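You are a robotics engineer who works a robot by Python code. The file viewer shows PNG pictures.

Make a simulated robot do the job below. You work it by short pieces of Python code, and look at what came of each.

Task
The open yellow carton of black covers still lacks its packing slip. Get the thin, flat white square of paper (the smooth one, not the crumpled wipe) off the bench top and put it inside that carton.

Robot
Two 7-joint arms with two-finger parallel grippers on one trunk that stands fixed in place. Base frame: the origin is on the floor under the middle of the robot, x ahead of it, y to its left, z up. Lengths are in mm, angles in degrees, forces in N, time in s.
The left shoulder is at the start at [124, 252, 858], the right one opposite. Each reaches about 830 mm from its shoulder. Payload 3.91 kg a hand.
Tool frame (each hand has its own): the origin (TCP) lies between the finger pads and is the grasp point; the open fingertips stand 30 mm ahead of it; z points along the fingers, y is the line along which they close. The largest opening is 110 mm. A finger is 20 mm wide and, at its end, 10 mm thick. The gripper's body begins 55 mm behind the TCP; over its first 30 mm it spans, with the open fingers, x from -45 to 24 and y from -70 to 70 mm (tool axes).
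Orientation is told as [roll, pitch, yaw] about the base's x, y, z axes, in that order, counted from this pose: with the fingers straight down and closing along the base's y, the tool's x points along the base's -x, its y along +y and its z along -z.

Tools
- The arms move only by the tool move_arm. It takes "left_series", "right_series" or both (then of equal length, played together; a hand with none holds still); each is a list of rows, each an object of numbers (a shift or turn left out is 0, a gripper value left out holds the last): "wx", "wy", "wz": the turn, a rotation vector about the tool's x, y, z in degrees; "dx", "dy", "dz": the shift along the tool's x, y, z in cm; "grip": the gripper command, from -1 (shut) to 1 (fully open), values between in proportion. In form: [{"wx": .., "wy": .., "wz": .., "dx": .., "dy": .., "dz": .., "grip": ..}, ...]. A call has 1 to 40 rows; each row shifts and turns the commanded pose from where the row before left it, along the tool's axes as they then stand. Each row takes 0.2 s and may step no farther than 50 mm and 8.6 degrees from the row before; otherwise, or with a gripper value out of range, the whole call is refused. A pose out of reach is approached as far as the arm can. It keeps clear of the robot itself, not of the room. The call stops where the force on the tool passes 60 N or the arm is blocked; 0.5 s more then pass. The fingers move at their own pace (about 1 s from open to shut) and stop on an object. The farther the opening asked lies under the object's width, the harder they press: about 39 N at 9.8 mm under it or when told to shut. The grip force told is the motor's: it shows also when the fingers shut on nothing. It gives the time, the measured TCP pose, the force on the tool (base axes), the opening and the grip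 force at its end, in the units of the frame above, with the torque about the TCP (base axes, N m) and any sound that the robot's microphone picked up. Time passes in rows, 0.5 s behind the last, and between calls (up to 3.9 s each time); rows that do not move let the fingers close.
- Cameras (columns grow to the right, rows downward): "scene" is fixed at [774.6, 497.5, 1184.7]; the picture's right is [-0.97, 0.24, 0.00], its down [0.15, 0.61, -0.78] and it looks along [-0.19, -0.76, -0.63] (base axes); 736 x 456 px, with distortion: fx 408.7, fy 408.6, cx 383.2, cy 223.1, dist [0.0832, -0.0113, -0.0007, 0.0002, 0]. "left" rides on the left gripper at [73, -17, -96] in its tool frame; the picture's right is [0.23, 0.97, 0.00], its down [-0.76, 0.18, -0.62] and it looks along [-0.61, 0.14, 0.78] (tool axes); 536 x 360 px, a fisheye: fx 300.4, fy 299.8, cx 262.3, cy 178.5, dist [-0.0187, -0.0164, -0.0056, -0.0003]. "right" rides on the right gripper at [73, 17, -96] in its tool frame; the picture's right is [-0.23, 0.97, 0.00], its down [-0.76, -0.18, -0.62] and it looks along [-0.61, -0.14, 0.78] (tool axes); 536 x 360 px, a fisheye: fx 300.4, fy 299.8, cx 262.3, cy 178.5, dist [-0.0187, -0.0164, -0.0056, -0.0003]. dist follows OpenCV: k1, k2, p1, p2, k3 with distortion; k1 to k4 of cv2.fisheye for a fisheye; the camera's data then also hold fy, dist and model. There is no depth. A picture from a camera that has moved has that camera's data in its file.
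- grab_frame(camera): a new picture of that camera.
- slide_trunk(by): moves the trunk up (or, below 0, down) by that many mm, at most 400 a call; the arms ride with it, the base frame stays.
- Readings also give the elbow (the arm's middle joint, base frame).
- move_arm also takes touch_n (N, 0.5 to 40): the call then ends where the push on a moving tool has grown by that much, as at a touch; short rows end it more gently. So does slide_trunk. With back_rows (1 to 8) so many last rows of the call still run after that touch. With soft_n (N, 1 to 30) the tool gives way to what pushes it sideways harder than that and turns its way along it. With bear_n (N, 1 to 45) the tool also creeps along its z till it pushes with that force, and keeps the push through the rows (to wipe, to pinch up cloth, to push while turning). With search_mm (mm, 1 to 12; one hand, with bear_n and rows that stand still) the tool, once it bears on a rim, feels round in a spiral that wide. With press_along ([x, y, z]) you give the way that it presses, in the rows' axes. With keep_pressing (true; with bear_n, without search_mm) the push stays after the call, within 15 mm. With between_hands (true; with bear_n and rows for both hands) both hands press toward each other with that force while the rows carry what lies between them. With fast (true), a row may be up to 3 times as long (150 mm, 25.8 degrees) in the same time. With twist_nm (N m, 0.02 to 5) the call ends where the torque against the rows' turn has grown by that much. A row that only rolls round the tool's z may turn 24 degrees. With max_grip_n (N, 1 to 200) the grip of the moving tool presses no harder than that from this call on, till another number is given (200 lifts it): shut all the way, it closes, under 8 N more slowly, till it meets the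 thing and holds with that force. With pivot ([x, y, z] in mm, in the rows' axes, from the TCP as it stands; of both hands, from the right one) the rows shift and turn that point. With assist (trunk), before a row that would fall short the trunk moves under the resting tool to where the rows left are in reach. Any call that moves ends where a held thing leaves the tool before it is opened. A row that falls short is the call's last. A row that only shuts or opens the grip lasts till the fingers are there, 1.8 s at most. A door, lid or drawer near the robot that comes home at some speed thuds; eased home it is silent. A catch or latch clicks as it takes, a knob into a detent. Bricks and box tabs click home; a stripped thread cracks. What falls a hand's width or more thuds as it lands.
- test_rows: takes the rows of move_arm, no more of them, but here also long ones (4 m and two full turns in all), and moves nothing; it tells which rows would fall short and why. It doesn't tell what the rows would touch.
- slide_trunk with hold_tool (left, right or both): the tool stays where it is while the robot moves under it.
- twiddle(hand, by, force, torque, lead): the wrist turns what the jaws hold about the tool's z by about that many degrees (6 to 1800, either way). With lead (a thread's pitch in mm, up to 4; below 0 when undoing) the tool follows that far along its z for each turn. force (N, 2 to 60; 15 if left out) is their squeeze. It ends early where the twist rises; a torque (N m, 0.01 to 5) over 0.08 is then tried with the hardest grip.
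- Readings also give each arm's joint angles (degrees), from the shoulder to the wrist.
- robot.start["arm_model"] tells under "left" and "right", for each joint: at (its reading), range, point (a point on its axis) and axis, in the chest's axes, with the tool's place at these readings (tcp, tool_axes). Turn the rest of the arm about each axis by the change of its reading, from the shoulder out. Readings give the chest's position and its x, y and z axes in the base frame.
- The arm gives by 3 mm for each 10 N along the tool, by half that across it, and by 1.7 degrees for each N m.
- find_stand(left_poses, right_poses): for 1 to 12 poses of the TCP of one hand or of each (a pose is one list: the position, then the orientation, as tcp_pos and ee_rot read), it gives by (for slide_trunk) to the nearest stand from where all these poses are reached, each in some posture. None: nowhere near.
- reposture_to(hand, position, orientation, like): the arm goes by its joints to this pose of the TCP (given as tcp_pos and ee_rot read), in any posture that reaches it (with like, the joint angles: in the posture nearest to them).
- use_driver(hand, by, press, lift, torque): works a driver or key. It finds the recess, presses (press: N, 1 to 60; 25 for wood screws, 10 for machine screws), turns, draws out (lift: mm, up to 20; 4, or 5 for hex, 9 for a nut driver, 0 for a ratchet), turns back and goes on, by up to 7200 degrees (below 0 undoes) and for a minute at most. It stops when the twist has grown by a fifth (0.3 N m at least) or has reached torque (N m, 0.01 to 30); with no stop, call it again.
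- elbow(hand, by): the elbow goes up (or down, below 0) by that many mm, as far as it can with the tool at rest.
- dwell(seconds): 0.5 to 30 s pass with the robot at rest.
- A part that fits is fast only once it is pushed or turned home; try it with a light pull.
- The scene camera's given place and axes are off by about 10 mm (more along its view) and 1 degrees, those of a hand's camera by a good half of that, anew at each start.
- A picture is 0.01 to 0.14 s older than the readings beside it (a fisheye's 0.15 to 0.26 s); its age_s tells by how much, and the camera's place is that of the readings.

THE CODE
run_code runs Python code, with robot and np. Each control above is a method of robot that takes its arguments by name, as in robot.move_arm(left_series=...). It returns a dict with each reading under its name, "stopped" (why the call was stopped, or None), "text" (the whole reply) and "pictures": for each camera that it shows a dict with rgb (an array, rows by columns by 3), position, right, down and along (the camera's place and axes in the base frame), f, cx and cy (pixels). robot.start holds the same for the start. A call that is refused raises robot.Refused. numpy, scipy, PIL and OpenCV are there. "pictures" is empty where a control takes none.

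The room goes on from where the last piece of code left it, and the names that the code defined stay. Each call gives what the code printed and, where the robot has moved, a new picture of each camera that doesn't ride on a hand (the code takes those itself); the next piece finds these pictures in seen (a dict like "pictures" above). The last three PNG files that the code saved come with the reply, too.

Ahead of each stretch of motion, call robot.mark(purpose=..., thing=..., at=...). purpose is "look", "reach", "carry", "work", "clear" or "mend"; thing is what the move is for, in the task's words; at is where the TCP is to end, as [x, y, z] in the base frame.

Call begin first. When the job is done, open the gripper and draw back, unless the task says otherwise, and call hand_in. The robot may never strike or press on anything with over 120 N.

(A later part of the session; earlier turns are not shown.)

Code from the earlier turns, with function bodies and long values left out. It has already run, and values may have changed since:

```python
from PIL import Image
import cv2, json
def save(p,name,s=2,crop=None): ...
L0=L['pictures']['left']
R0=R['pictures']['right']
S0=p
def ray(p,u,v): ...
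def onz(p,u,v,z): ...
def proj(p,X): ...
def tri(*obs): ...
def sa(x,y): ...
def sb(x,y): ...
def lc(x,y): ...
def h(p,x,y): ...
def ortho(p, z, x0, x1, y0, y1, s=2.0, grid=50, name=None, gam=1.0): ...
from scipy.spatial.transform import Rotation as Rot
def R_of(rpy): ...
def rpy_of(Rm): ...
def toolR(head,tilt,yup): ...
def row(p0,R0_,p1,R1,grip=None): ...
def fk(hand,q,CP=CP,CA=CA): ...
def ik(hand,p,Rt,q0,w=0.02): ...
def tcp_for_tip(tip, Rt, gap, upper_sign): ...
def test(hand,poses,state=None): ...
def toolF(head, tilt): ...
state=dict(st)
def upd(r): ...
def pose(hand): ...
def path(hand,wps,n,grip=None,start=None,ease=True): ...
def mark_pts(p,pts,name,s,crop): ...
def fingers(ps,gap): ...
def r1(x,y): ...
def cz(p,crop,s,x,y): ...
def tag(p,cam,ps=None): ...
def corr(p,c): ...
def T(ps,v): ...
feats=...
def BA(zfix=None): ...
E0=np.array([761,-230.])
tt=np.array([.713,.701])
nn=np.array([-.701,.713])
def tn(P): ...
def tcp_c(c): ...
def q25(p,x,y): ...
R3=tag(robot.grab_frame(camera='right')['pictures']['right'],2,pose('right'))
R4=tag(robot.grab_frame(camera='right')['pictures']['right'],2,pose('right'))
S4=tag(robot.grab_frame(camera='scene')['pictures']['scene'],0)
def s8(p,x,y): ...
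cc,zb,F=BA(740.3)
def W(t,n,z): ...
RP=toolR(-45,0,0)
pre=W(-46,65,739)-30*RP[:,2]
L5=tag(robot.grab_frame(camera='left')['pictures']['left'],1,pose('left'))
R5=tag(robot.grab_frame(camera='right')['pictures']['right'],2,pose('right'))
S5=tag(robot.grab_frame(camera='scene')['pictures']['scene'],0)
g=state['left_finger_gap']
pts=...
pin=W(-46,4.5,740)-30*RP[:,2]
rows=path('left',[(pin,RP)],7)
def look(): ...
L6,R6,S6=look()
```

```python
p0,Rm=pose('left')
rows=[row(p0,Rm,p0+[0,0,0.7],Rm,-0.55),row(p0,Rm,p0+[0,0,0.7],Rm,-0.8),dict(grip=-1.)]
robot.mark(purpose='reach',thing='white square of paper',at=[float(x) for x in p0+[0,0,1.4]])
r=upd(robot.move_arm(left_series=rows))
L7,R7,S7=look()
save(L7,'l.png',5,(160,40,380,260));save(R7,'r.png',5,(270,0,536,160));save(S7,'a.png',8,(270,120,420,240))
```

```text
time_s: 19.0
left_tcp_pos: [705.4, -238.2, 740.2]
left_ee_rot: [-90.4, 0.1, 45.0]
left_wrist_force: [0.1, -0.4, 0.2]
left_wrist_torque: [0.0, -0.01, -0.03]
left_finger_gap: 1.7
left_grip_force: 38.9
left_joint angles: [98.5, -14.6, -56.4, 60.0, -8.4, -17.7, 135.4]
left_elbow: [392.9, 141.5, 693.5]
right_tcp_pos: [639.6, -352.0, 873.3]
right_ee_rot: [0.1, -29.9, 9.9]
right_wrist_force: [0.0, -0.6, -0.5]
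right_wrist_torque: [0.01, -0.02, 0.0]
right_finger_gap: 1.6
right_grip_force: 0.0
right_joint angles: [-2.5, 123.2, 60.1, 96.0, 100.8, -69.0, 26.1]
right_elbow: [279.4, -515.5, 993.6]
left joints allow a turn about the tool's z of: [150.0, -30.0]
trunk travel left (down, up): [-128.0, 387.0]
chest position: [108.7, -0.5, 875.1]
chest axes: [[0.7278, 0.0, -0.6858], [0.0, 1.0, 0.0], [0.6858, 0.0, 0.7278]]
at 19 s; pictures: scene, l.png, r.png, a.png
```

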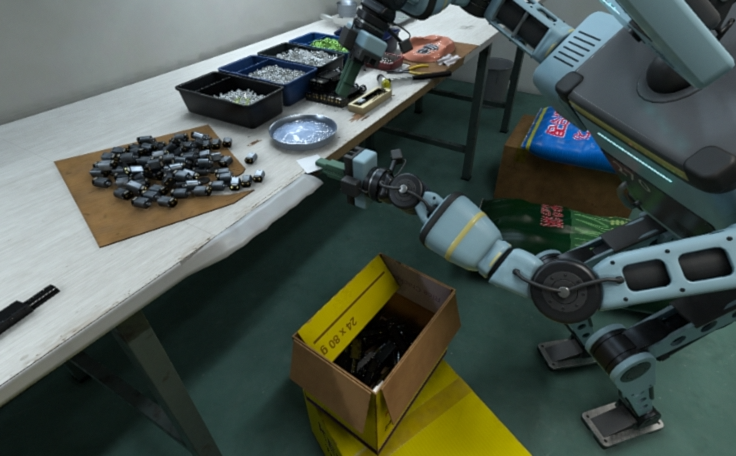

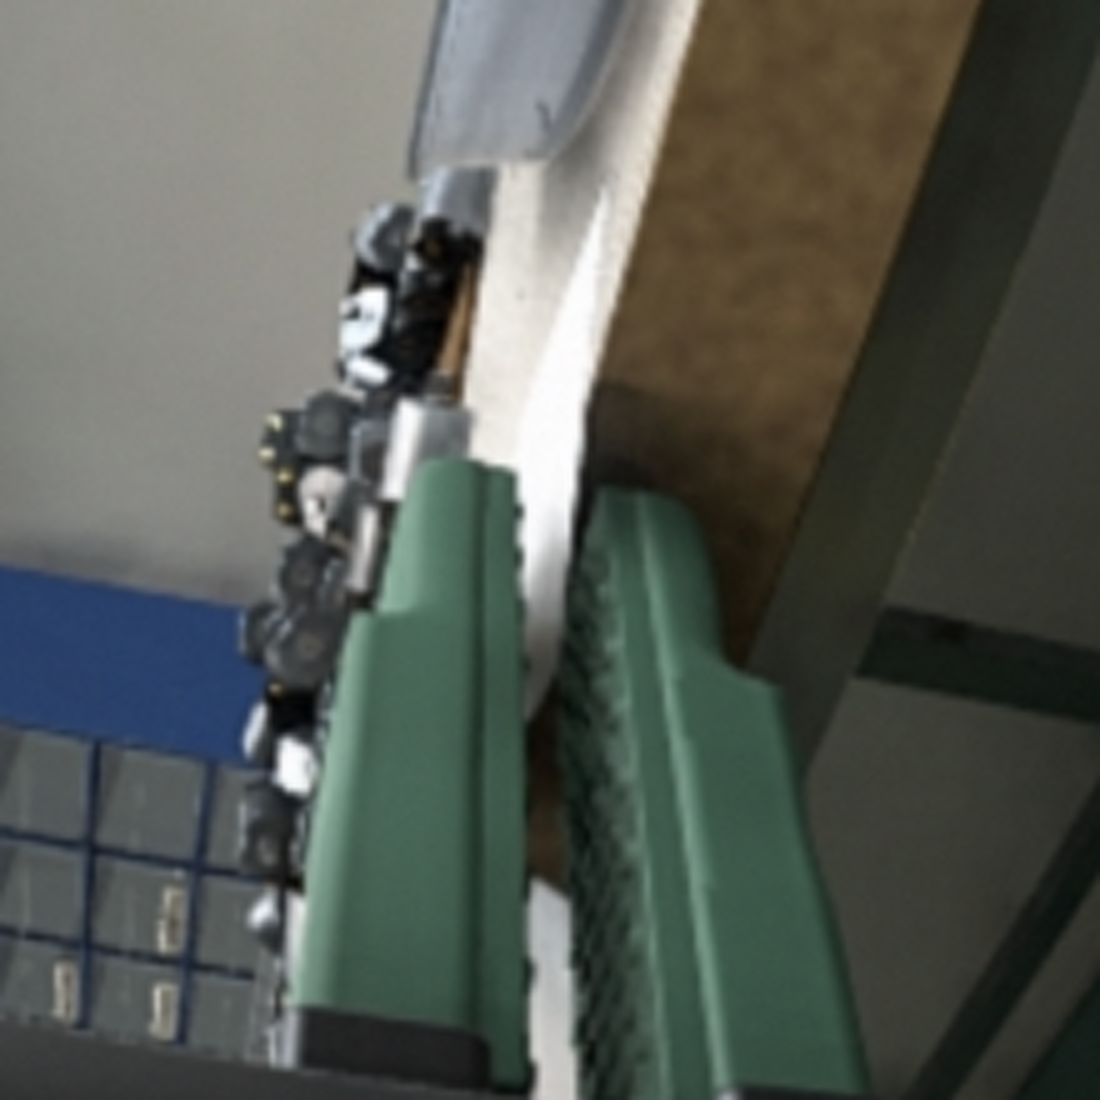

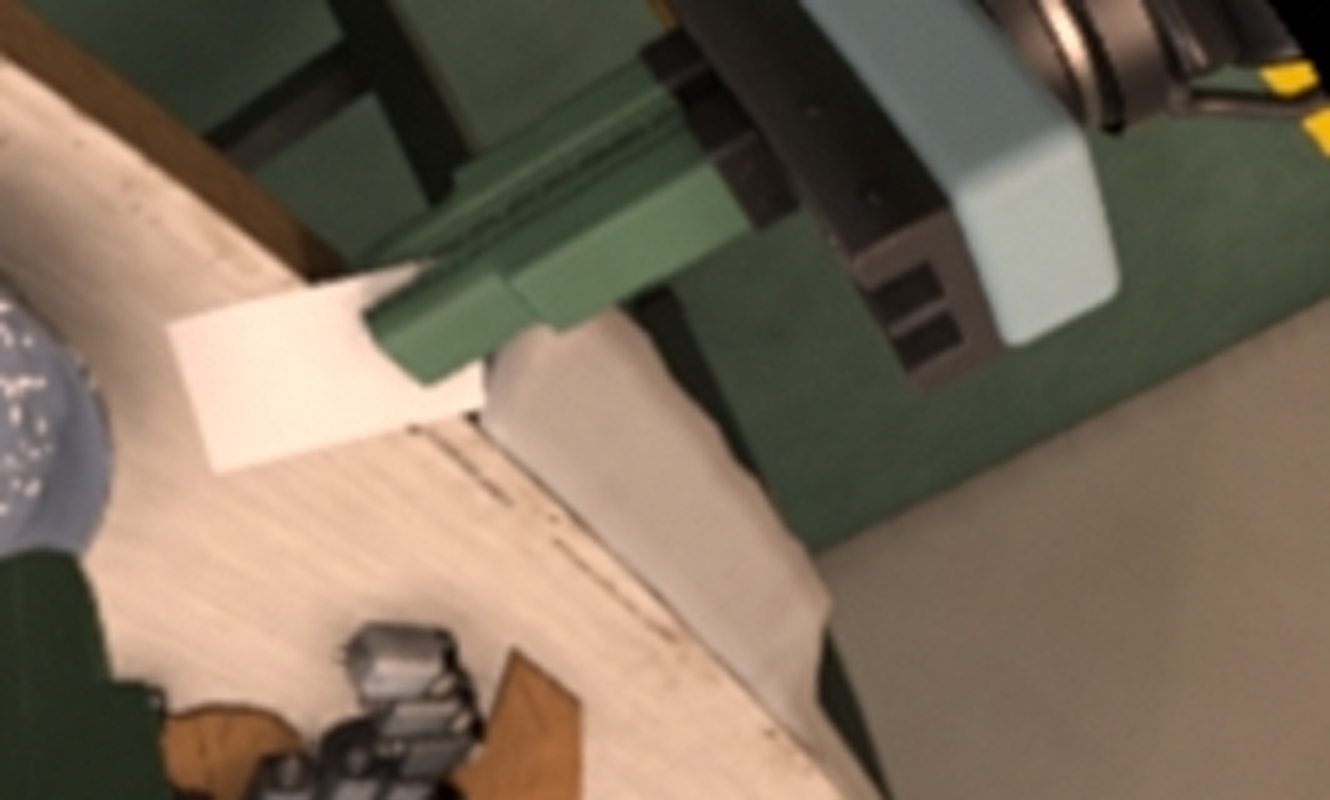

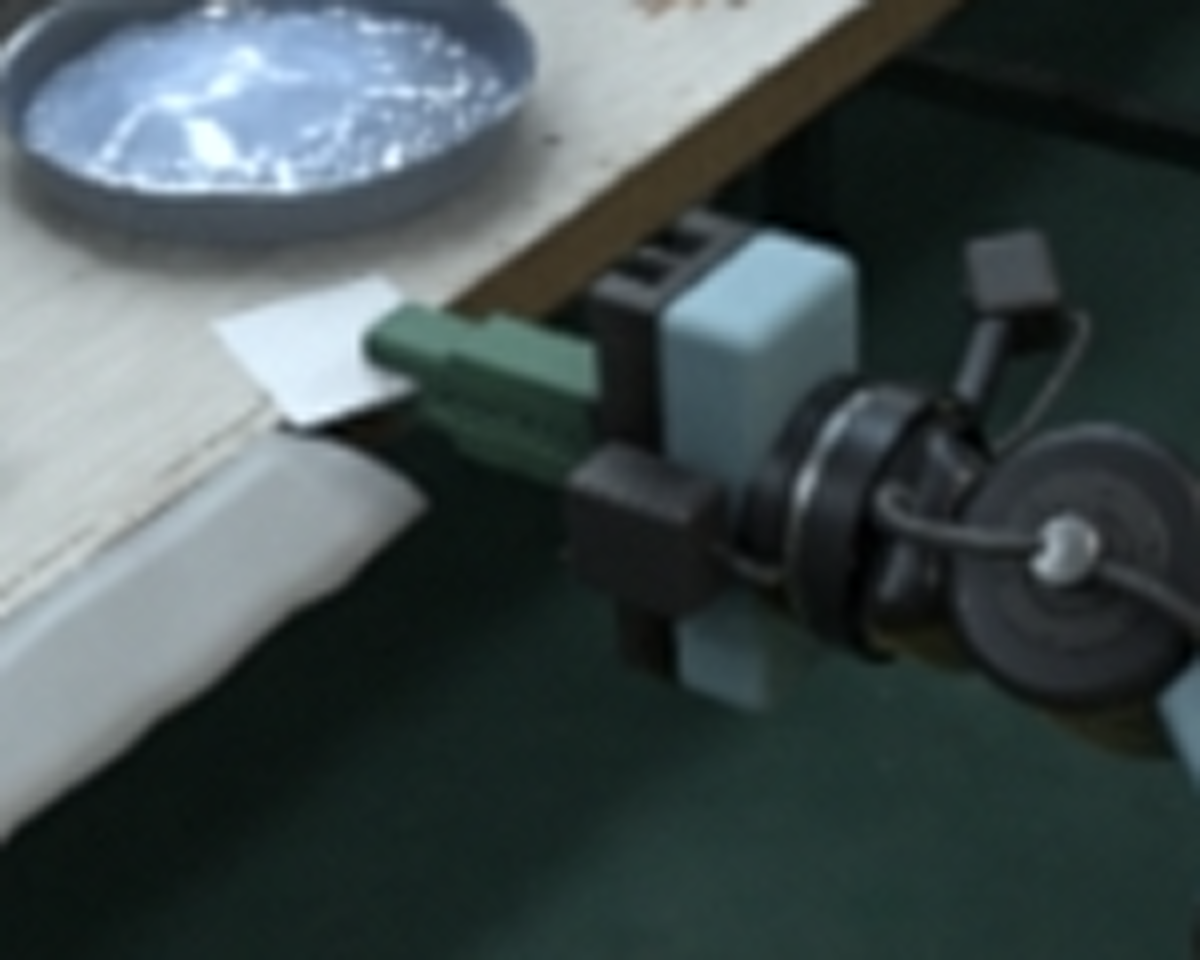

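```python
S0c,L0c,R0c=corr(S0,cc),corr(L0,cc),corr(R0,cc)
ims=[]
for z in (290,310,330,350):
    a=ortho(S0c,z,510,810,-190,110,1.2,gam=0.45); b=ortho(L0c,z,510,810,-190,110,1.2,gam=0.6)
    for im in (a,b):
        cv2.polylines(im,[np.array([[(110-F[k][1])*1.2,(810-F[k][0])*1.2] for k in ('c1','c2','c3','c4')]).astype(np.int32)],True,(0,255,255),1)
    ims.append(np.vstack([a,b]))
Image.fromarray(np.hstack(ims)).save('a.png')
for z in (230,250,270): print(z,onz(S0c,*sb(540,1120)[1:],z).round())
print(tri((S0c,)+sb(315,660)[1:],(L0c,)+h(L0,427,300)[1:]))
def brighten(p,crop,s,name,g=0.45):
    im=cv2.resize(p['rgb'][crop[1]:crop[3],crop[0]:crop[2]],None,fx=s,fy=s,interpolation=cv2.INTER_CUBIC)
    Image.fromarray((255*(im/255.)**g).astype(np.uint8)).save(name)
brighten(S7,(320,290,440,400),9,'b.png');brighten(L0,(130,0,270,160),7,'c.png',0.6)
```

```text
230 [704. 123. 230.]
250 [705. 131. 250.]
270 [706. 139. 270.]
(array([767.4,  15.8, 437.5]), [0.2, 0.2])
at 19 s; pictures: a.png, b.png, c.png
```

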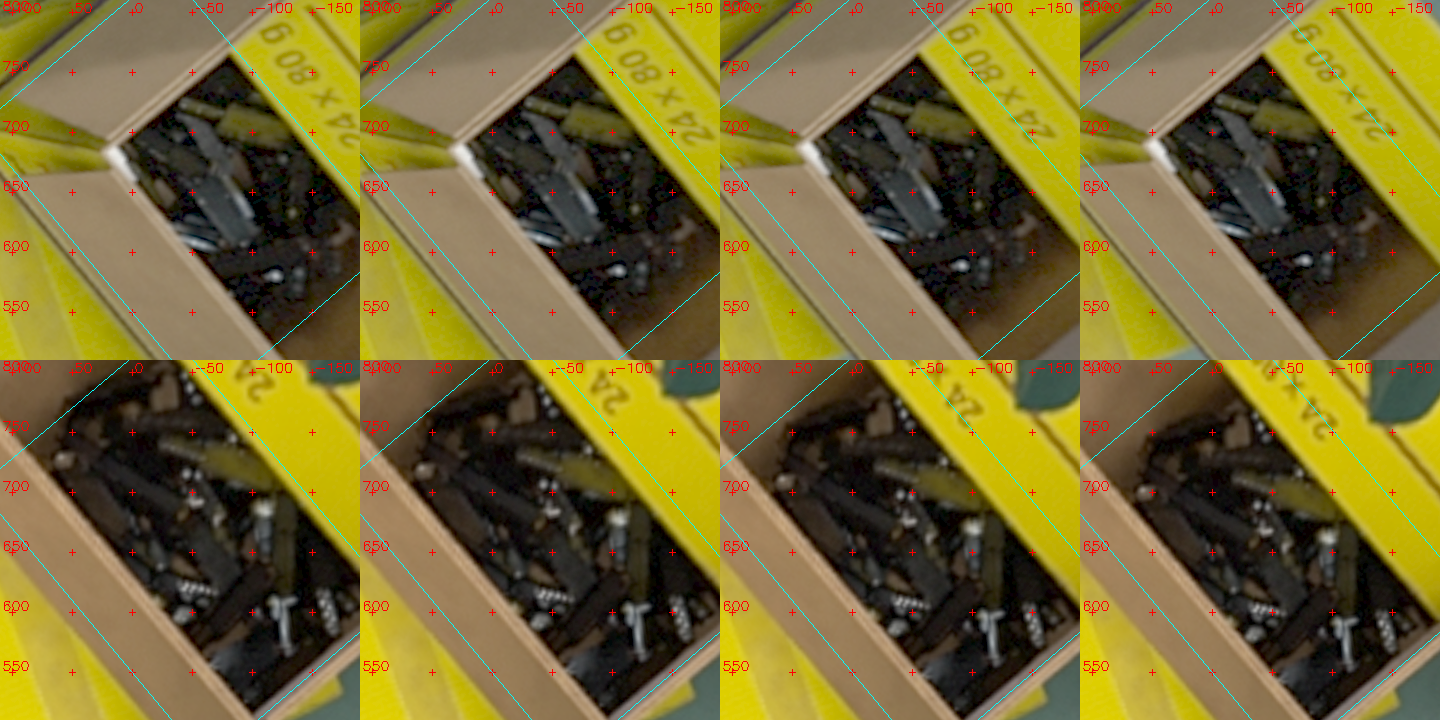

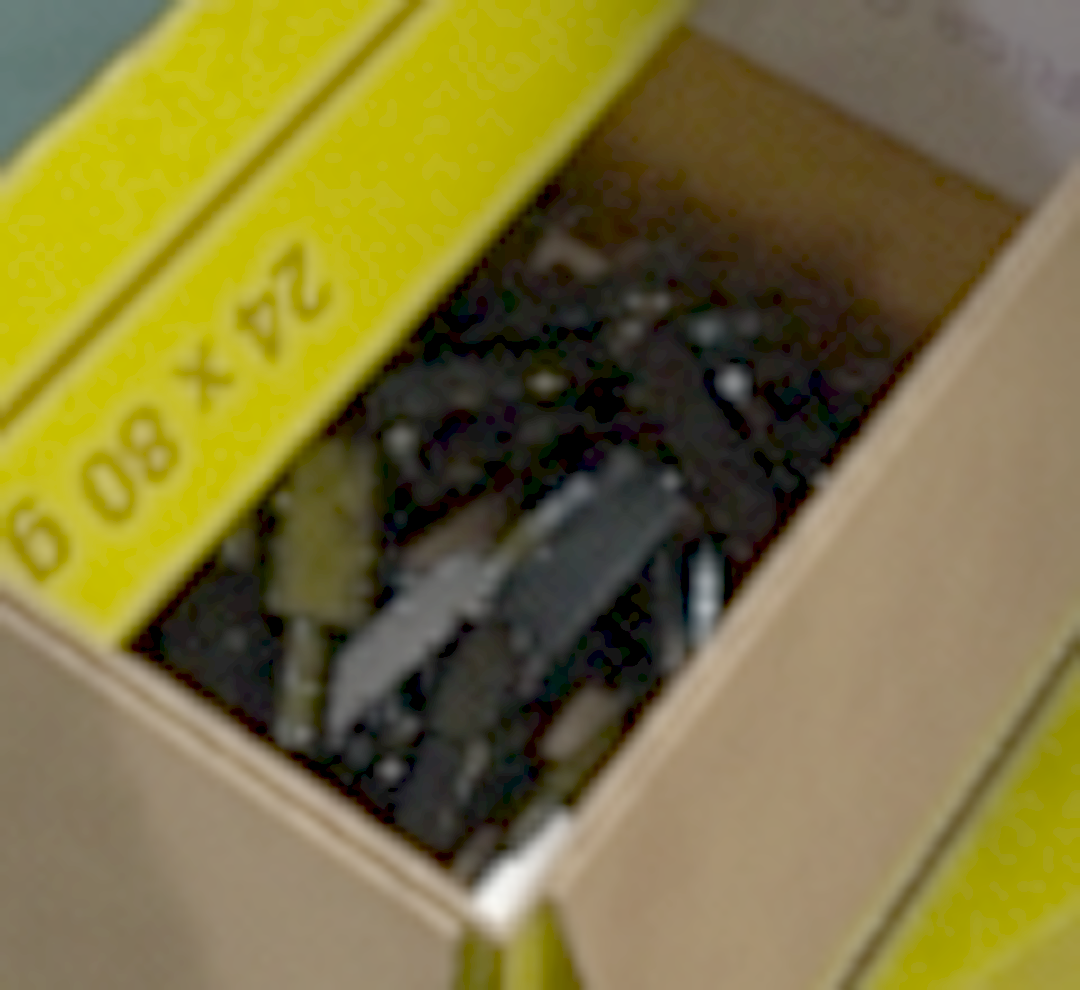

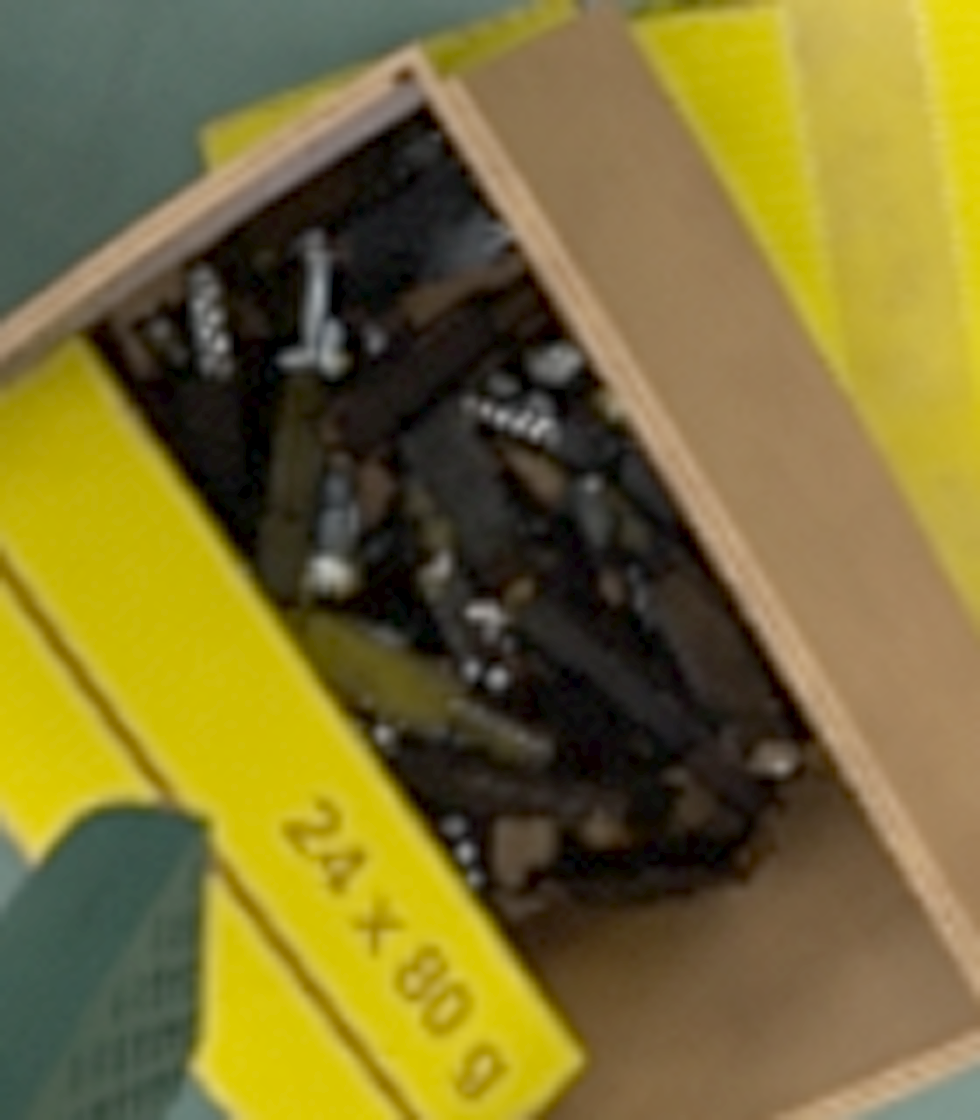

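```python
c1,c2,c3,c4=[F[k] for k in ('c1','c2','c3','c4')]
ua=((c4-c1)+(c3-c2));ua[2]=0;ua/=np.linalg.norm(ua);ub=np.cross([0,0,1.],ua)
O=c1.copy();O[2]=0
def ab(P): P=np.atleast_2d(P)-O; return np.stack([P@ua,P@ub,P[:,2]],1)
def AB(a,b,z): return O+a*ua+b*ub+[0,0,z]
print(ua,ub,ab(np.array([c1,c2,c3,c4,F['f1'],[767.4,15.8,437.5]])).round())
LA,LB,ZR=299,208,490
def boxd(P,lo,hi): return np.linalg.norm(np.maximum(np.maximum(np.array(lo)-P,P-np.array(hi)),0),axis=1)
def cartond(P):
    Q=ab(P)
    d=np.min([boxd(Q,(0,0,240),(12,LB,ZR)),boxd(Q,(LA-6,0,240),(LA+25,LB,ZR)),boxd(Q,(0,0,240),(LA,5,ZR)),boxd(Q,(0,LB-6,240),(LA,LB+25,ZR))],0)
    s0=np.array([0,ZR]);s1=np.array([78,420.]);v=s1-s0;w=Q[:,1:]-s0;k=np.clip(w@v/(v@v),0,1)
    return np.minimum(d,np.hypot(np.linalg.norm(w-k[:,None]*v,axis=1),np.maximum(0,np.maximum(-Q[:,0],Q[:,0]-LA))))
HP=[];HR=[]
for x in (-10,10):
    for y in (-26,26):
        for z in (30,10,-10,-30,-55): HP.append((x,y,z));HR.append(0)
for x in (-45,-10,24):
    for y in np.linspace(-70,70,7):
        for z in (-55,-75,-95): HP.append((x,y,z));HR.append(0)
for z in (-110,-130,-150,-170,-190): HP.append((0,0,z));HR.append(48)
HP.append((80,-19,-106));HR.append(24)
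for P_ in ((-43,0,29),(-15,0,80),(30,0,58),(0,0,55)): HP.append(P_);HR.append(0)
HP=np.array(HP,float);HR=np.array(HR,float)
def clear(p,Rm): return (cartond(p+HP@Rm.T)-HR).min()
SH=np.array([124,252,861.])
res=[]
for head in range(-60,41,10):
  for tilt in range(45,91,5):
    for roll in range(-90,91,15):
      Rm=toolR(head,tilt,0)@Rot.from_euler('z',roll,degrees=True).as_matrix()
      for a in (90,110,130,150,170,190):
        for b in (105,115,125,135,145):
          tip=AB(a,b,375);p=tip-30*Rm[:,2];w=p-190*Rm[:,2]
          dist=np.linalg.norm(w-SH)
          if dist>612: continue
          res.append((round(clear(p,Rm),1),head,tilt,roll,a,b,round(dist)))
res.sort(reverse=True)
print(len(res));print(*res[:25],sep='\n')
print(*[r_ for r_ in res if r_[3]==0][:8],sep='\n')
```

```text
[0.76484031 0.64421991 0.        ] [-0.64421991  0.76484031  0.        ] [[  0.   0. 489.]
 [ -2. 209. 484.]
 [298. 208. 485.]
 [299.   0. 488.]
 [ 13.  70. 419.]
 [273.  80. 438.]]
25402
(np.float64(20.6), -20, 75, -60, 130, 105, 612)
(np.float64(20.4), 10, 65, -30, 150, 105, 612)
(np.float64(18.2), 0, 75, -45, 130, 115, 610)
(np.float64(17.1), 10, 70, -30, 150, 115, 611)
(np.float64(16.6), -30, 80, -75, 110, 115, 611)
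(np.float64(16.6), -30, 75, -75, 130, 105, 611)
(np.float64(16.1), -40, 75, -75, 130, 105, 611)
(np.float64(16.1), -40, 75, -75, 110, 105, 605)
(np.float64(16.0), -50, 75, -90, 110, 105, 608)
(np.float64(15.5), 0, 70, -45, 130, 105, 608)
(np.float64(15.5), -40, 80, -75, 110, 115, 612)
(np.float64(15.2), 20, 60, -15, 150, 115, 610)
(np.float64(14.5), -10, 70, -45, 150, 105, 607)
(np.float64(14.5), -10, 70, -45, 130, 105, 602)
(np.float64(14.4), 0, 70, -30, 130, 105, 608)
(np.float64(14.2), 10, 75, -30, 150, 125, 612)
(np.float64(14.2), 10, 75, -30, 130, 125, 607)
(np.float64(14.1), -30, 75, -75, 110, 105, 605)
(np.float64(13.6), 10, 60, -30, 170, 105, 610)
(np.float64(13.6), 10, 60, -30, 150, 105, 606)
(np.float64(13.5), 10, 70, -30, 130, 115, 607)
(np.float64(13.3), -10, 75, -45, 150, 115, 611)
(np.float64(13.3), -10, 75, -45, 130, 115, 606)
(np.float64(13.0), -20, 85, -60, 110, 135, 611)
(np.float64(12.9), 20, 70, -15, 150, 125, 611)
(np.float64(9.4), 40, 70, 0, 130, 145, 611)
(np.float64(7.3), 40, 80, 0, 110, 145, 610)
(np.float64(3.7), 30, 70, 0, 130, 135, 609)
(np.float64(2.4), 20, 60, 0, 150, 115, 610)
(np.float64(2.3), 30, 65, 0, 150, 135, 610)
(np.float64(1.7), 40, 65, 0, 130, 145, 611)
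(np.float64(1.1), 30, 60, 0, 150, 135, 608)
(np.float64(0.6), 20, 65, 0, 130, 115, 611)
at 19 s; pictures: none, as the robot has not moved
```

```python
from scipy.optimize import minimize
def Rrel(head,tilt,roll): return toolR(head,tilt,0)@Rot.from_euler('z',roll,degrees=True).as_matrix()
cands=[]
for z in (380,395):
  for lim in (612,622):
    for x0 in ([-20,75,-60,130,105],[10,65,-30,150,105],[30,60,-10,150,115],[-20,75,30,130,105],[-20,75,120,130,105]):
        def f(x):
            Rm=Rrel(*x[:3]);p=AB(x[3],x[4],z)-30*Rm[:,2];w=p-190*Rm[:,2]
            return -clear(p,Rm)+2*max(0,np.linalg.norm(w-SH)-lim)
        s=minimize(f,np.array(x0,float),method='Nelder-Mead',options=dict(maxfev=800,initial_simplex=np.array(x0,float)+np.vstack([np.zeros(5),8*np.eye(5)])))
        cands.append((z,lim,s.x,-s.fun))
def carry(x,z,n1=18,n2=8,back=170):
    Rm=Rrel(*x[:3]);p=AB(x[3],x[4],z)-30*Rm[:,2]
    p0,R0_=pose('left')
    w1=p0+np.r_[nn*75,14]
    hov=p-back*Rm[:,2]
    return p,Rm,w1,hov
import io,contextlib
for z,lim,x,c in cands:
    p,Rm,w1,hov=carry(x,z)
    with contextlib.redirect_stdout(io.StringIO()):
        rows=path('left',[(w1,RP),(hov,Rm)],26)+path('left',[(p,Rm)],7,start=(hov,Rm))
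    print(z,lim,x.round(),round(c,1),robot.test_rows(left_series=rows)['text'][:260])
```

```text
380 612 [-18.  77. -58. 122. 106.] 25.9 every row is in reach
380 612 [  4.  72. -33. 138. 107.] 25.1 every row is in reach
380 612 [ -6.  74. -50. 135. 107.] 24.6 every row is in reach
380 612 [-25.  73.  26. 135.  96.] 5.3 every row is in reach
380 612 [-46.  84. 170.  93. 124.] -0.0 every row is in reach
380 622 [-35.  82. -75. 114. 111.] 28.2 every row is in reach
380 622 [ 14.  77. -25. 137. 114.] 30.6 every row is in reach
380 622 [ 21.  73. -21. 144. 114.] 30.1 left hand would fall short: row 32, 33 (row 32: the arm would meet the robot's body; short by 8.0 mm and 0.0 degrees; another posture of the arm reaches the last pose; with assist the robot looks for a place from which the rows are in reach)
380 622 [-19.  79.  31. 131. 105.] 8.1 every row is in reach
380 622 [-40.  96. 112.  98. 160.] 9.9 every row is in reach
395 612 [-21.  82. -62. 119. 115.] 29.7 every row is in reach
395 612 [ 22.  68. -19. 152. 114.] 30.2 left hand would fall short: row 26, 33 (row 26: the arm would meet the robot's body; short by 3.0 mm and 1.0 degrees; another posture of the arm reaches the last pose; with assist the robot looks for a place from which the rows are in reach)
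395 612 [ 21.  67. -20. 158. 114.] 29.7 left hand would fall short: row 32, 33 (row 32: the arm would meet the robot's body; short by 6.0 mm and 0.0 degrees; another posture of the arm reaches the last pose; with assist the robot looks for a place from which the rows are in reach)
395 612 [ -6.  86.  44.  60. 115.] 12.5 every row is in reach
395 612 [-42.  92. 107. 107. 151.] 20.1 every row is in reach
395 622 [-12.  86. -52. 119. 119.] 32.7 every row is in reach
395 622 [  1.  85. -40. 121. 119.] 32.7 every row is in reach
395 622 [ 30.  75. -10. 143. 120.] 32.9 left hand would fall short: row 25 (row 25: the arm would meet the robot's body; short by 7.0 mm and 3.0 degrees; another posture of the arm reaches the last pose; with assist the robot looks for a place from which the rows are in reach)
395 622 [ 15.  90.  65.  57. 118.] 14.5 every row is in reach
395 622 [-27.  94. 112. 102. 147.] 22.9 every row is in reach
at 24 s; pictures: scene
```

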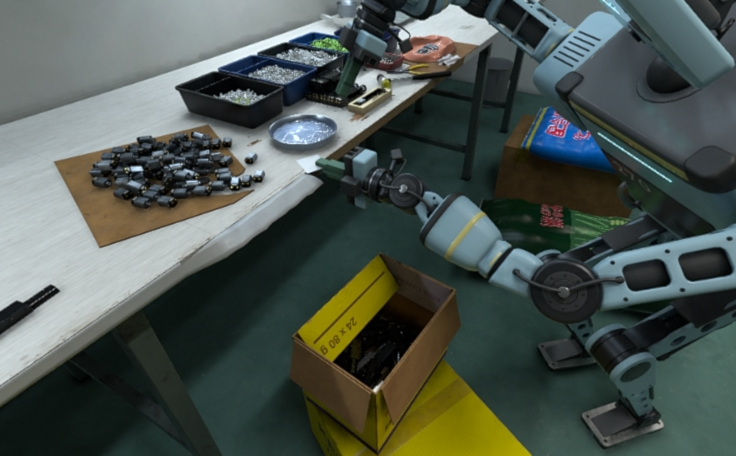

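```python
X=[0,75,-38,135,110]
p,Rm,w1,hov=carry(X,378)
print(p,hov,clear(p,Rm),np.linalg.norm(p-190*Rm[:,2]-SH))
rows=path('left',[(w1,RP),(hov,Rm)],24)
def play(rows,start):
    P,Rr=start;out=[]
    for r_ in rows:
        P=P+Rr@np.array([r_.get(k,0) for k in('dx','dy','dz')])*10
        Rr=Rr@Rot.from_rotvec([r_.get(k,0) for k in('wx','wy','wz')],degrees=True).as_matrix();out.append((P,Rr))
    return out
tr=play(rows,pose('left'))
for P,Rr in tr:
    tip=P+30*Rr[:,2];H=P+HP[:-4]@Rr.T
    print(tn(tip),tip[2].round(),'carton',round(clear(P,Rr)),'min n',round((((H[:,:2]-E0)@nn)-HR[:-4]).min()),'paper end',tn(P+80*Rr[:,2]),(P+80*Rr[:,2])[2].round())
print([round(clear(hov+(p-hov)*k,Rm)) for k in np.linspace(0,1,10)])
t_=robot.test_rows(left_series=rows+path('left',[(p,Rm)],7,start=(hov,Rm)))['text'];print(t_)
```

```text
[634.24310427 -50.22657709 406.97777479] [590.2438666  -50.22657709 571.18516526] 24.48024446688372 614.0784871958249
max step 26.8 5.4
(-45.2, 12.8) 742.0 carton 182 min n 13 paper end (-44.8, -37.2) 743.0
(-45.3, 33.3) 747.0 carton 186 min n 33 paper end (-44.9, -16.7) 747.0
(-45.3, 59.6) 751.0 carton 192 min n 60 paper end (-44.9, 9.7) 752.0
(-44.6, 84.1) 755.0 carton 196 min n 84 paper end (-43.5, 34.1) 754.0
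(-42.4, 106.3) 755.0 carton 202 min n 104 paper end (-38.6, 56.5) 751.0
(-40.0, 126.2) 753.0 carton 205 min n 122 paper end (-33.7, 76.9) 747.0
(-37.4, 143.9) 749.0 carton 206 min n 138 paper end (-28.8, 95.5) 740.0
(-34.6, 159.7) 744.0 carton 204 min n 152 paper end (-23.9, 112.4) 732.0
(-31.8, 173.6) 737.0 carton 199 min n 165 paper end (-19.2, 127.7) 722.0
(-28.8, 185.8) 729.0 carton 195 min n 176 paper end (-14.5, 141.5) 711.0
(-25.7, 196.4) 719.0 carton 192 min n 185 paper end (-10.1, 153.9) 698.0
(-22.6, 205.5) 708.0 carton 188 min n 193 paper end (-5.9, 165.1) 684.0
(-19.4, 213.3) 696.0 carton 184 min n 200 paper end (-2.0, 175.1) 669.0
(-16.2, 219.8) 684.0 carton 179 min n 206 paper end (1.7, 184.0) 654.0
(-13.1, 225.2) 670.0 carton 168 min n 211 paper end (5.0, 192.0) 637.0
(-10.0, 229.6) 656.0 carton 157 min n 215 paper end (8.1, 199.2) 620.0
(-6.9, 233.1) 641.0 carton 139 min n 216 paper end (10.7, 205.5) 603.0
(-3.9, 235.9) 625.0 carton 122 min n 207 paper end (13.0, 211.3) 585.0
(-1.0, 238.0) 609.0 carton 105 min n 199 paper end (15.0, 216.4) 567.0
(1.8, 239.6) 593.0 carton 89 min n 190 paper end (16.5, 221.1) 549.0
(4.5, 240.8) 577.0 carton 76 min n 181 paper end (17.7, 225.3) 531.0
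(7.1, 241.6) 560.0 carton 65 min n 172 paper end (18.5, 229.3) 513.0
(9.0, 242.2) 548.0 carton 56 min n 166 paper end (18.9, 232.1) 500.0
(9.8, 242.4) 542.0 carton 51 min n 163 paper end (19.0, 233.4) 494.0
[51, 37, 29, 31, 29, 14, 12, 23, 23, 24]
max step 32.7 0.0
every row is in reach
at 28 s; pictures: scene
```

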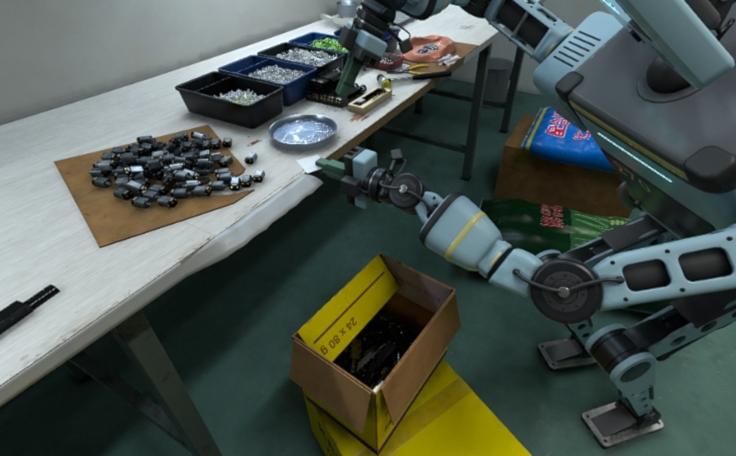

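```python
best=max(((min(clear(p+(da*ua+db*ub+[0,0,165])*k,Rm) for k in np.linspace(0.15,1,15)),da,db) for da in range(-20,31,5) for db in range(0,41,5)))
print(best)
hov=p+best[1]*ua+best[2]*ub+[0,0,165]
rows=path('left',[(w1,RP),(hov,Rm)],22)
t_=robot.test_rows(left_series=rows+path('left',[(p,Rm)],7,start=(hov,Rm)))['text'];print(t_)
if 'every row' in t_:
    robot.mark(purpose='carry',thing='white square of paper',at=[float(x) for x in hov])
    r=upd(robot.move_arm(left_series=rows))
    L8,R8,S8=look()
    brighten(L8,(0,0,536,360),2.5,'l.png',0.7);brighten(S8,(270,150,520,420),4,'a.png',0.7)
```

```text
(np.float64(13.482853023367952), 25, 40)
max step 29.2 5.9
max step 33.0 0.0
every row is in reach
time_s: 32.9
left_tcp_pos: [625.4, -2.4, 573.5]
left_ee_rot: [-12.2, 9.1, 127.1]
left_wrist_force: [-0.1, 0.4, 0.3]
left_wrist_torque: [-0.01, 0.0, -0.02]
left_finger_gap: 1.6
left_grip_force: 38.5
left_joint angles: [83.3, -12.3, -31.4, 79.9, 2.9, -107.4, 162.1]
left_elbow: [351.5, 163.5, 630.4]
right_tcp_pos: [639.6, -352.1, 873.4]
right_ee_rot: [0.1, -29.9, 9.9]
right_wrist_force: [-0.5, -0.6, 0.5]
right_wrist_torque: [-0.01, -0.01, 0.0]
right_finger_gap: 1.6
right_grip_force: 0.0
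right_joint angles: [-2.3, 123.2, 60.1, 96.0, 100.8, -69.1, 26.1]
right_elbow: [281.6, -516.6, 993.5]
left joints allow a turn about the tool's z of: [360.0, -10.0]
trunk travel left (down, up): [-128.0, 387.0]
chest position: [109.0, -0.5, 874.4]
chest axes: [[0.7274, 0.0, -0.6863], [0.0, 1.0, 0.0], [0.6863, 0.0, 0.7274]]
at 33 s; pictures: scene, l.png, a.png
```

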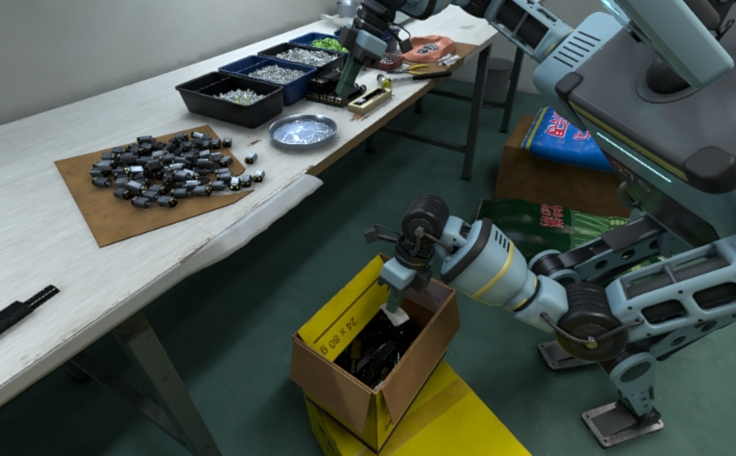

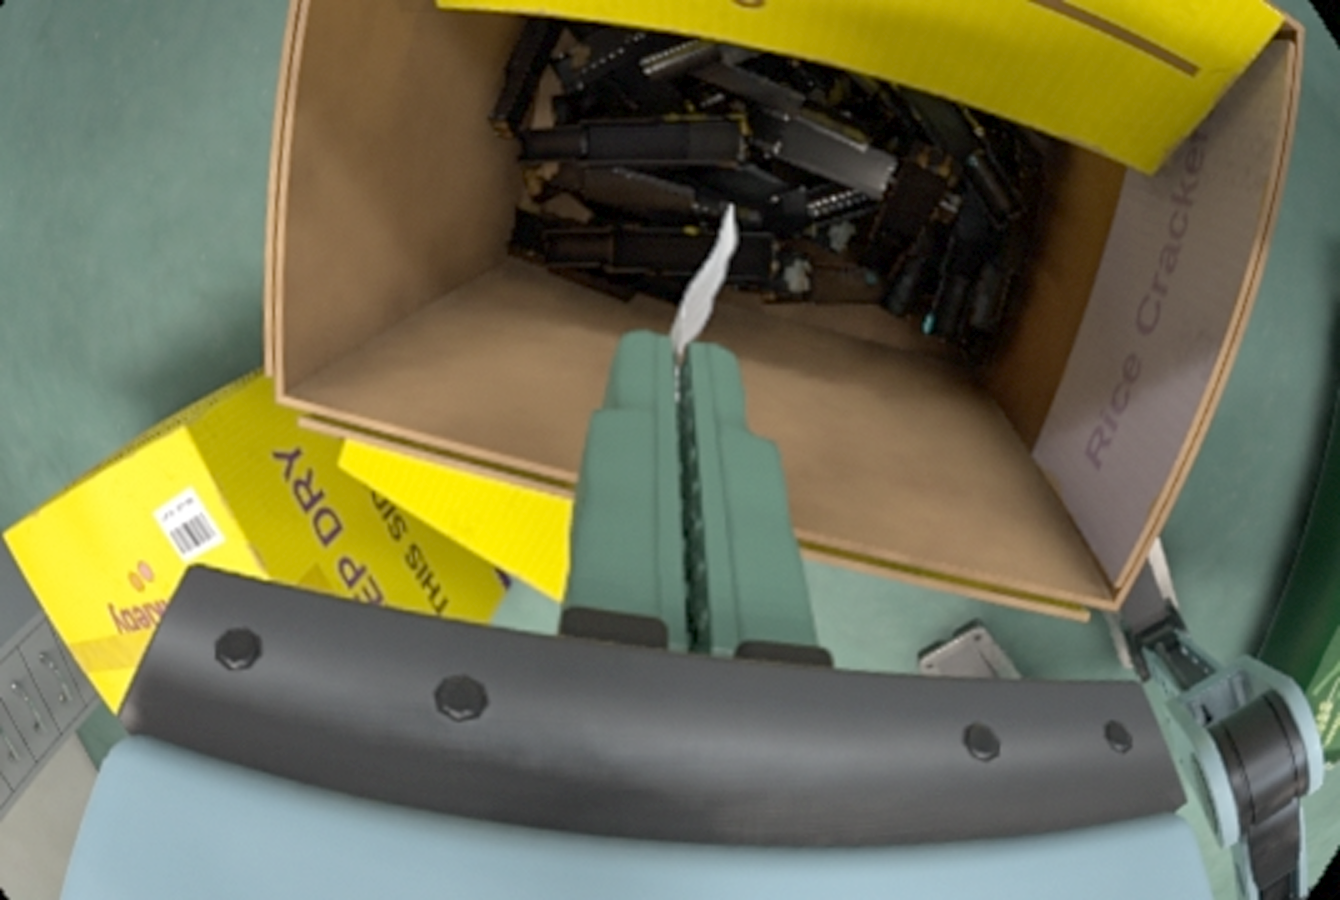

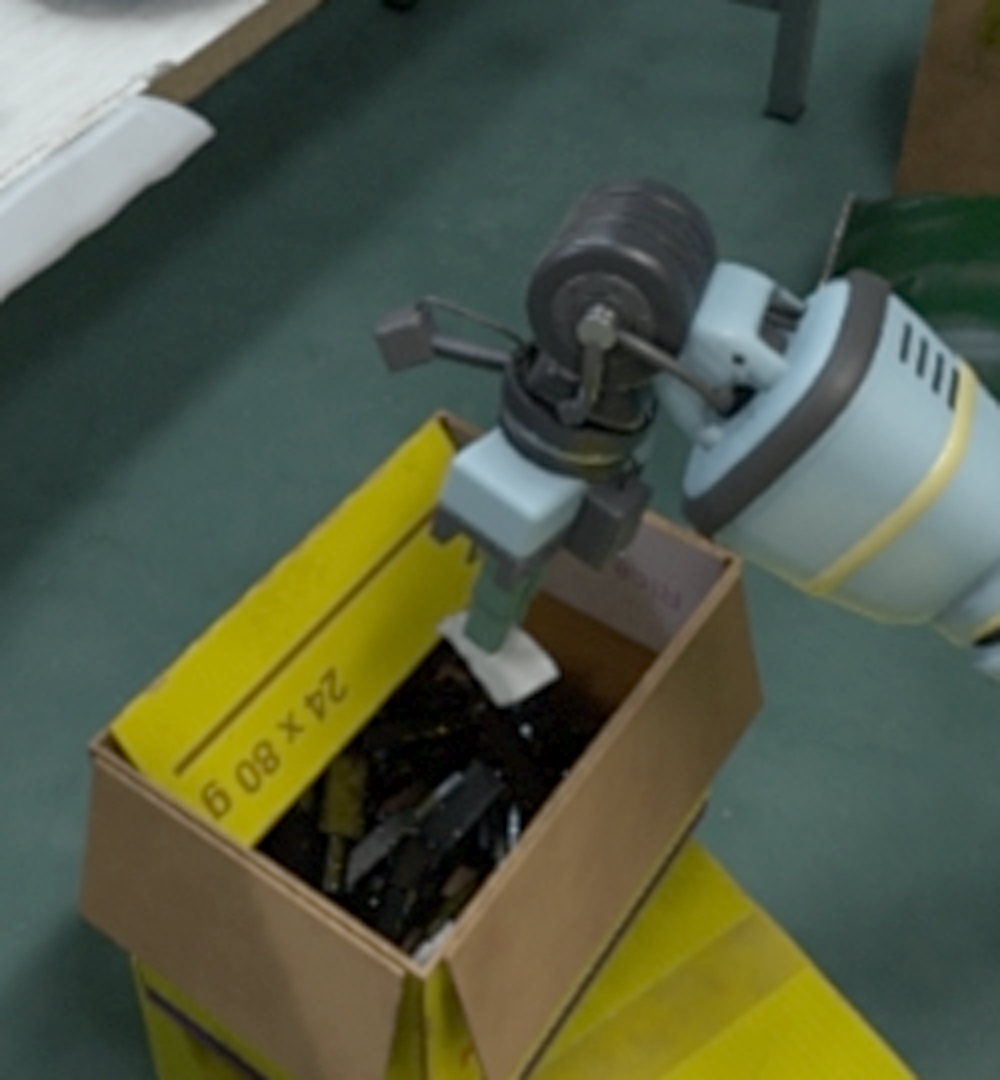

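```python
L8c,S8c=corr(L8,cc),corr(S8,cc)
def c_(p,t): return (p,)+t[1:]
for n,o in (('c1',[c_(L8c,q25(L8,1300,22)),c_(S8c,sb(550,115))]),('c2',[c_(L8c,q25(L8,1118,610)),c_(S8c,sb(928,298))]),('c3',[c_(L8c,q25(L8,276,403)),c_(S8c,sb(525,820))]),
            ('f1',[c_(L8c,q25(L8,1153,175)),c_(S8c,sb(648,285))]),('f2',[c_(L8c,q25(L8,437,6)),c_(L0c,h(L0,427,300))]),
            ('cover',[c_(L8c,q25(L8,890,180)),c_(S8c,cz(S7,(320,290),9,650,470))]),
            ('ptip',[c_(L8c,q25(L8,731,203)),c_(S8c,cz(S8,(270,150),4,505,707))])):
    X_,e=tri(*o);print(n,ab(X_).round(),e,(pose('left')[1].T@(X_-pose('left')[0])).round())
ims=[]
for z in (280,300,320,340):
    ims.append(np.vstack([ortho(P_,z,510,810,-190,110,1.2,gam=0.5) for P_ in (S8c,L8c,L0c)]))
Image.fromarray(np.hstack(ims)).save('a.png')
mark_pts(S8c,pose('left')[0]+HP@pose('left')[1].T,'b.png',6,(340,180,480,340))
print(ab(T(pose('left'),[0,0,30])))
```

```text
c1 [[ 10.   8. 499.]] [0.8, 0.8] [143. 153.  67.]
c2 [[ -3. 211. 488.]] [2.0, 2.0] [-58. 171.  42.]
c3 [[297. 213. 490.]] [5.2, 5.2] [ -75. -123.  100.]
f1 [[ 14.  71. 421.]] [0.9, 0.9] [ 68. 166. 133.]
f2 [[275.  78. 434.]] [0.3, 0.3] [ 50. -92. 172.]
cover [[ 98. 110. 325.]] [4.2, 4.2] [ 10. 105. 237.]
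ptip [[150. 137. 458.]] [13.2, 13.2] [  2.  26. 114.]
[[159.19633177 152.31489595 544.54658153]]
at 33 s; pictures: a.png, b.png
```

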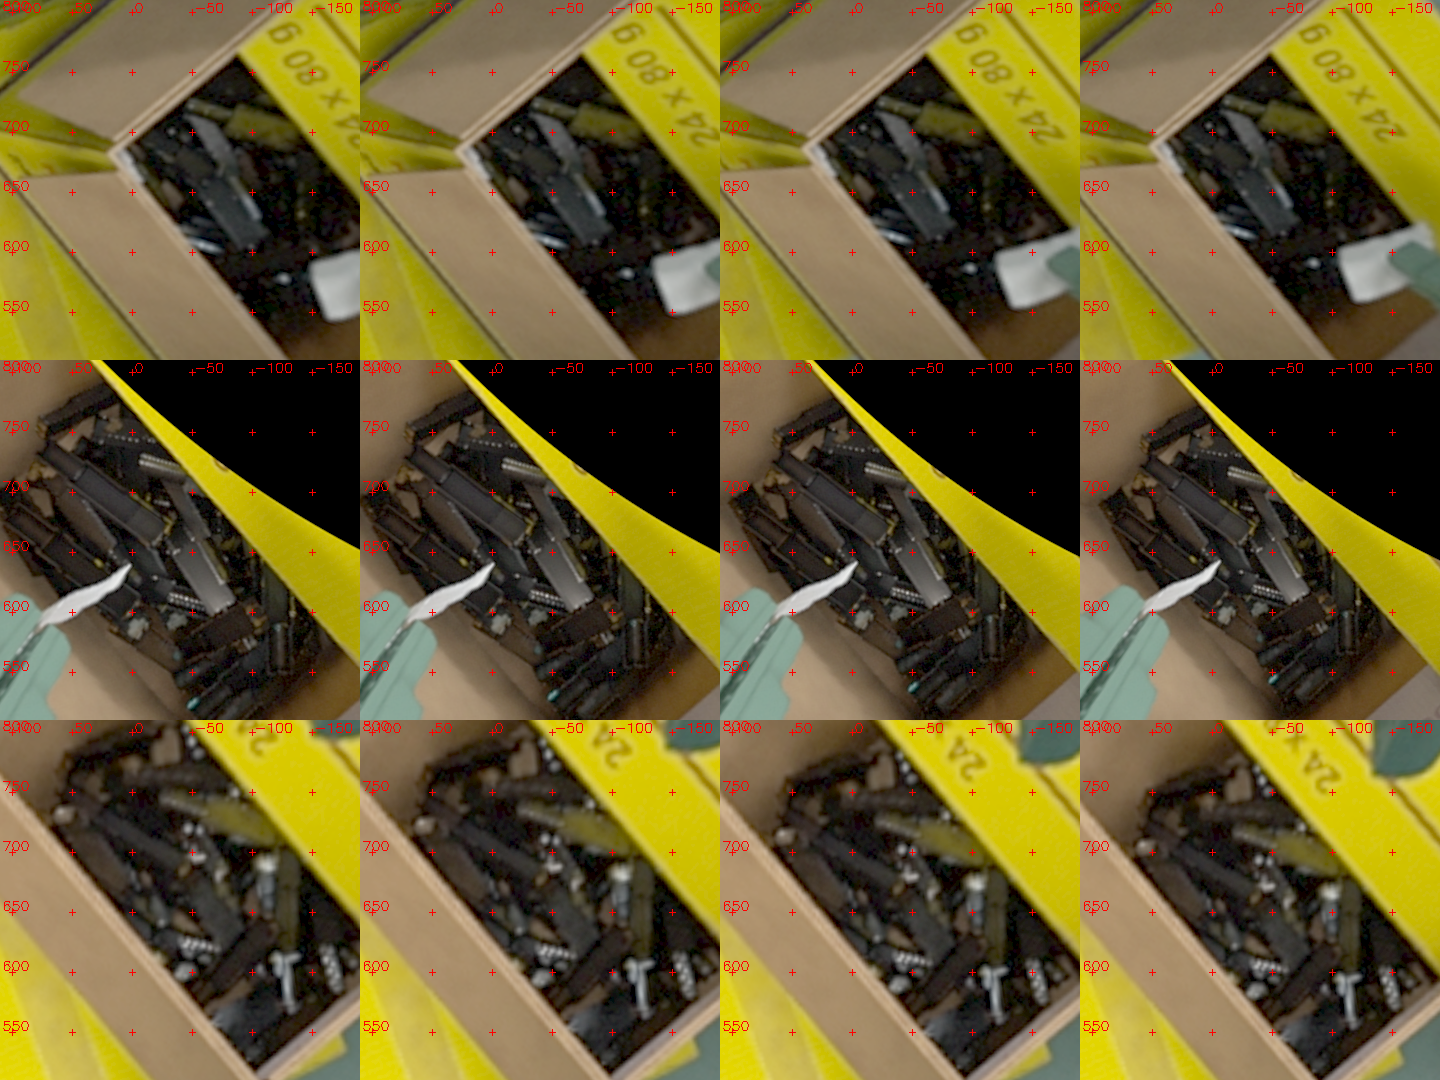

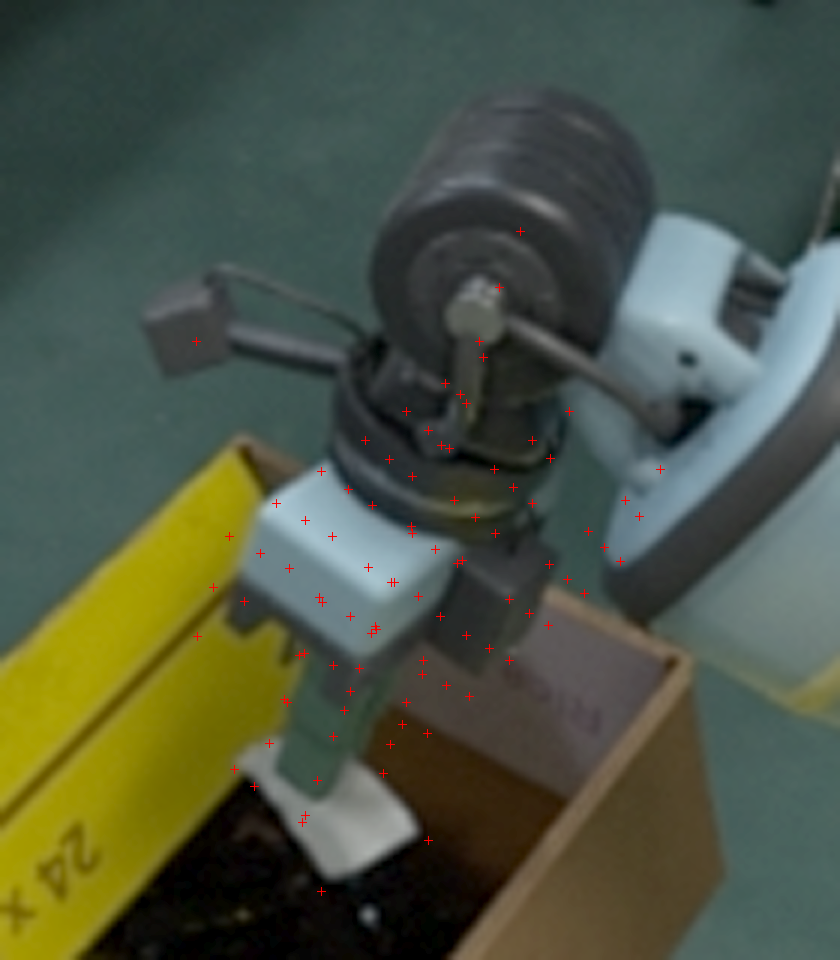

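```python
def cl2(P,Rr):
    d=cartond(P+HP@Rr.T)-HR; return round(d[:-4].min()),round(d[-4:].min())
mid=AB(146,132,455)-30*Rm[:,2]
rel=AB(137,114,378)-30*Rm[:,2]
rows=path('left',[(mid,Rm),(rel,Rm)],11)
cs_=[cl2(*q) for q in play(rows,pose('left'))];print(cs_)
t_=robot.test_rows(left_series=rows)['text'];print(t_)
if 'every row' in t_ and min(c[0] for c in cs_)>=17 and min(c[1] for c in cs_)>=8:
    robot.mark(purpose='carry',thing='white square of paper',at=[float(x) for x in rel])
    r=upd(robot.move_arm(left_series=rows))
    L9,R9,S9=look()
    brighten(L9,(0,0,536,360),2.5,'l.png',0.7);brighten(S9,(270,200,520,440),4,'a.png',0.7)
```

```text
max step 18.7 0.1
[(58, 43), (52, 31), (49, 19), (50, 20), (42, 24), (25, 22), (16, 17), (17, 28), (18, 41), (20, 44), (21, 45)]
every row is in reach
at 33 s; pictures: scene
```

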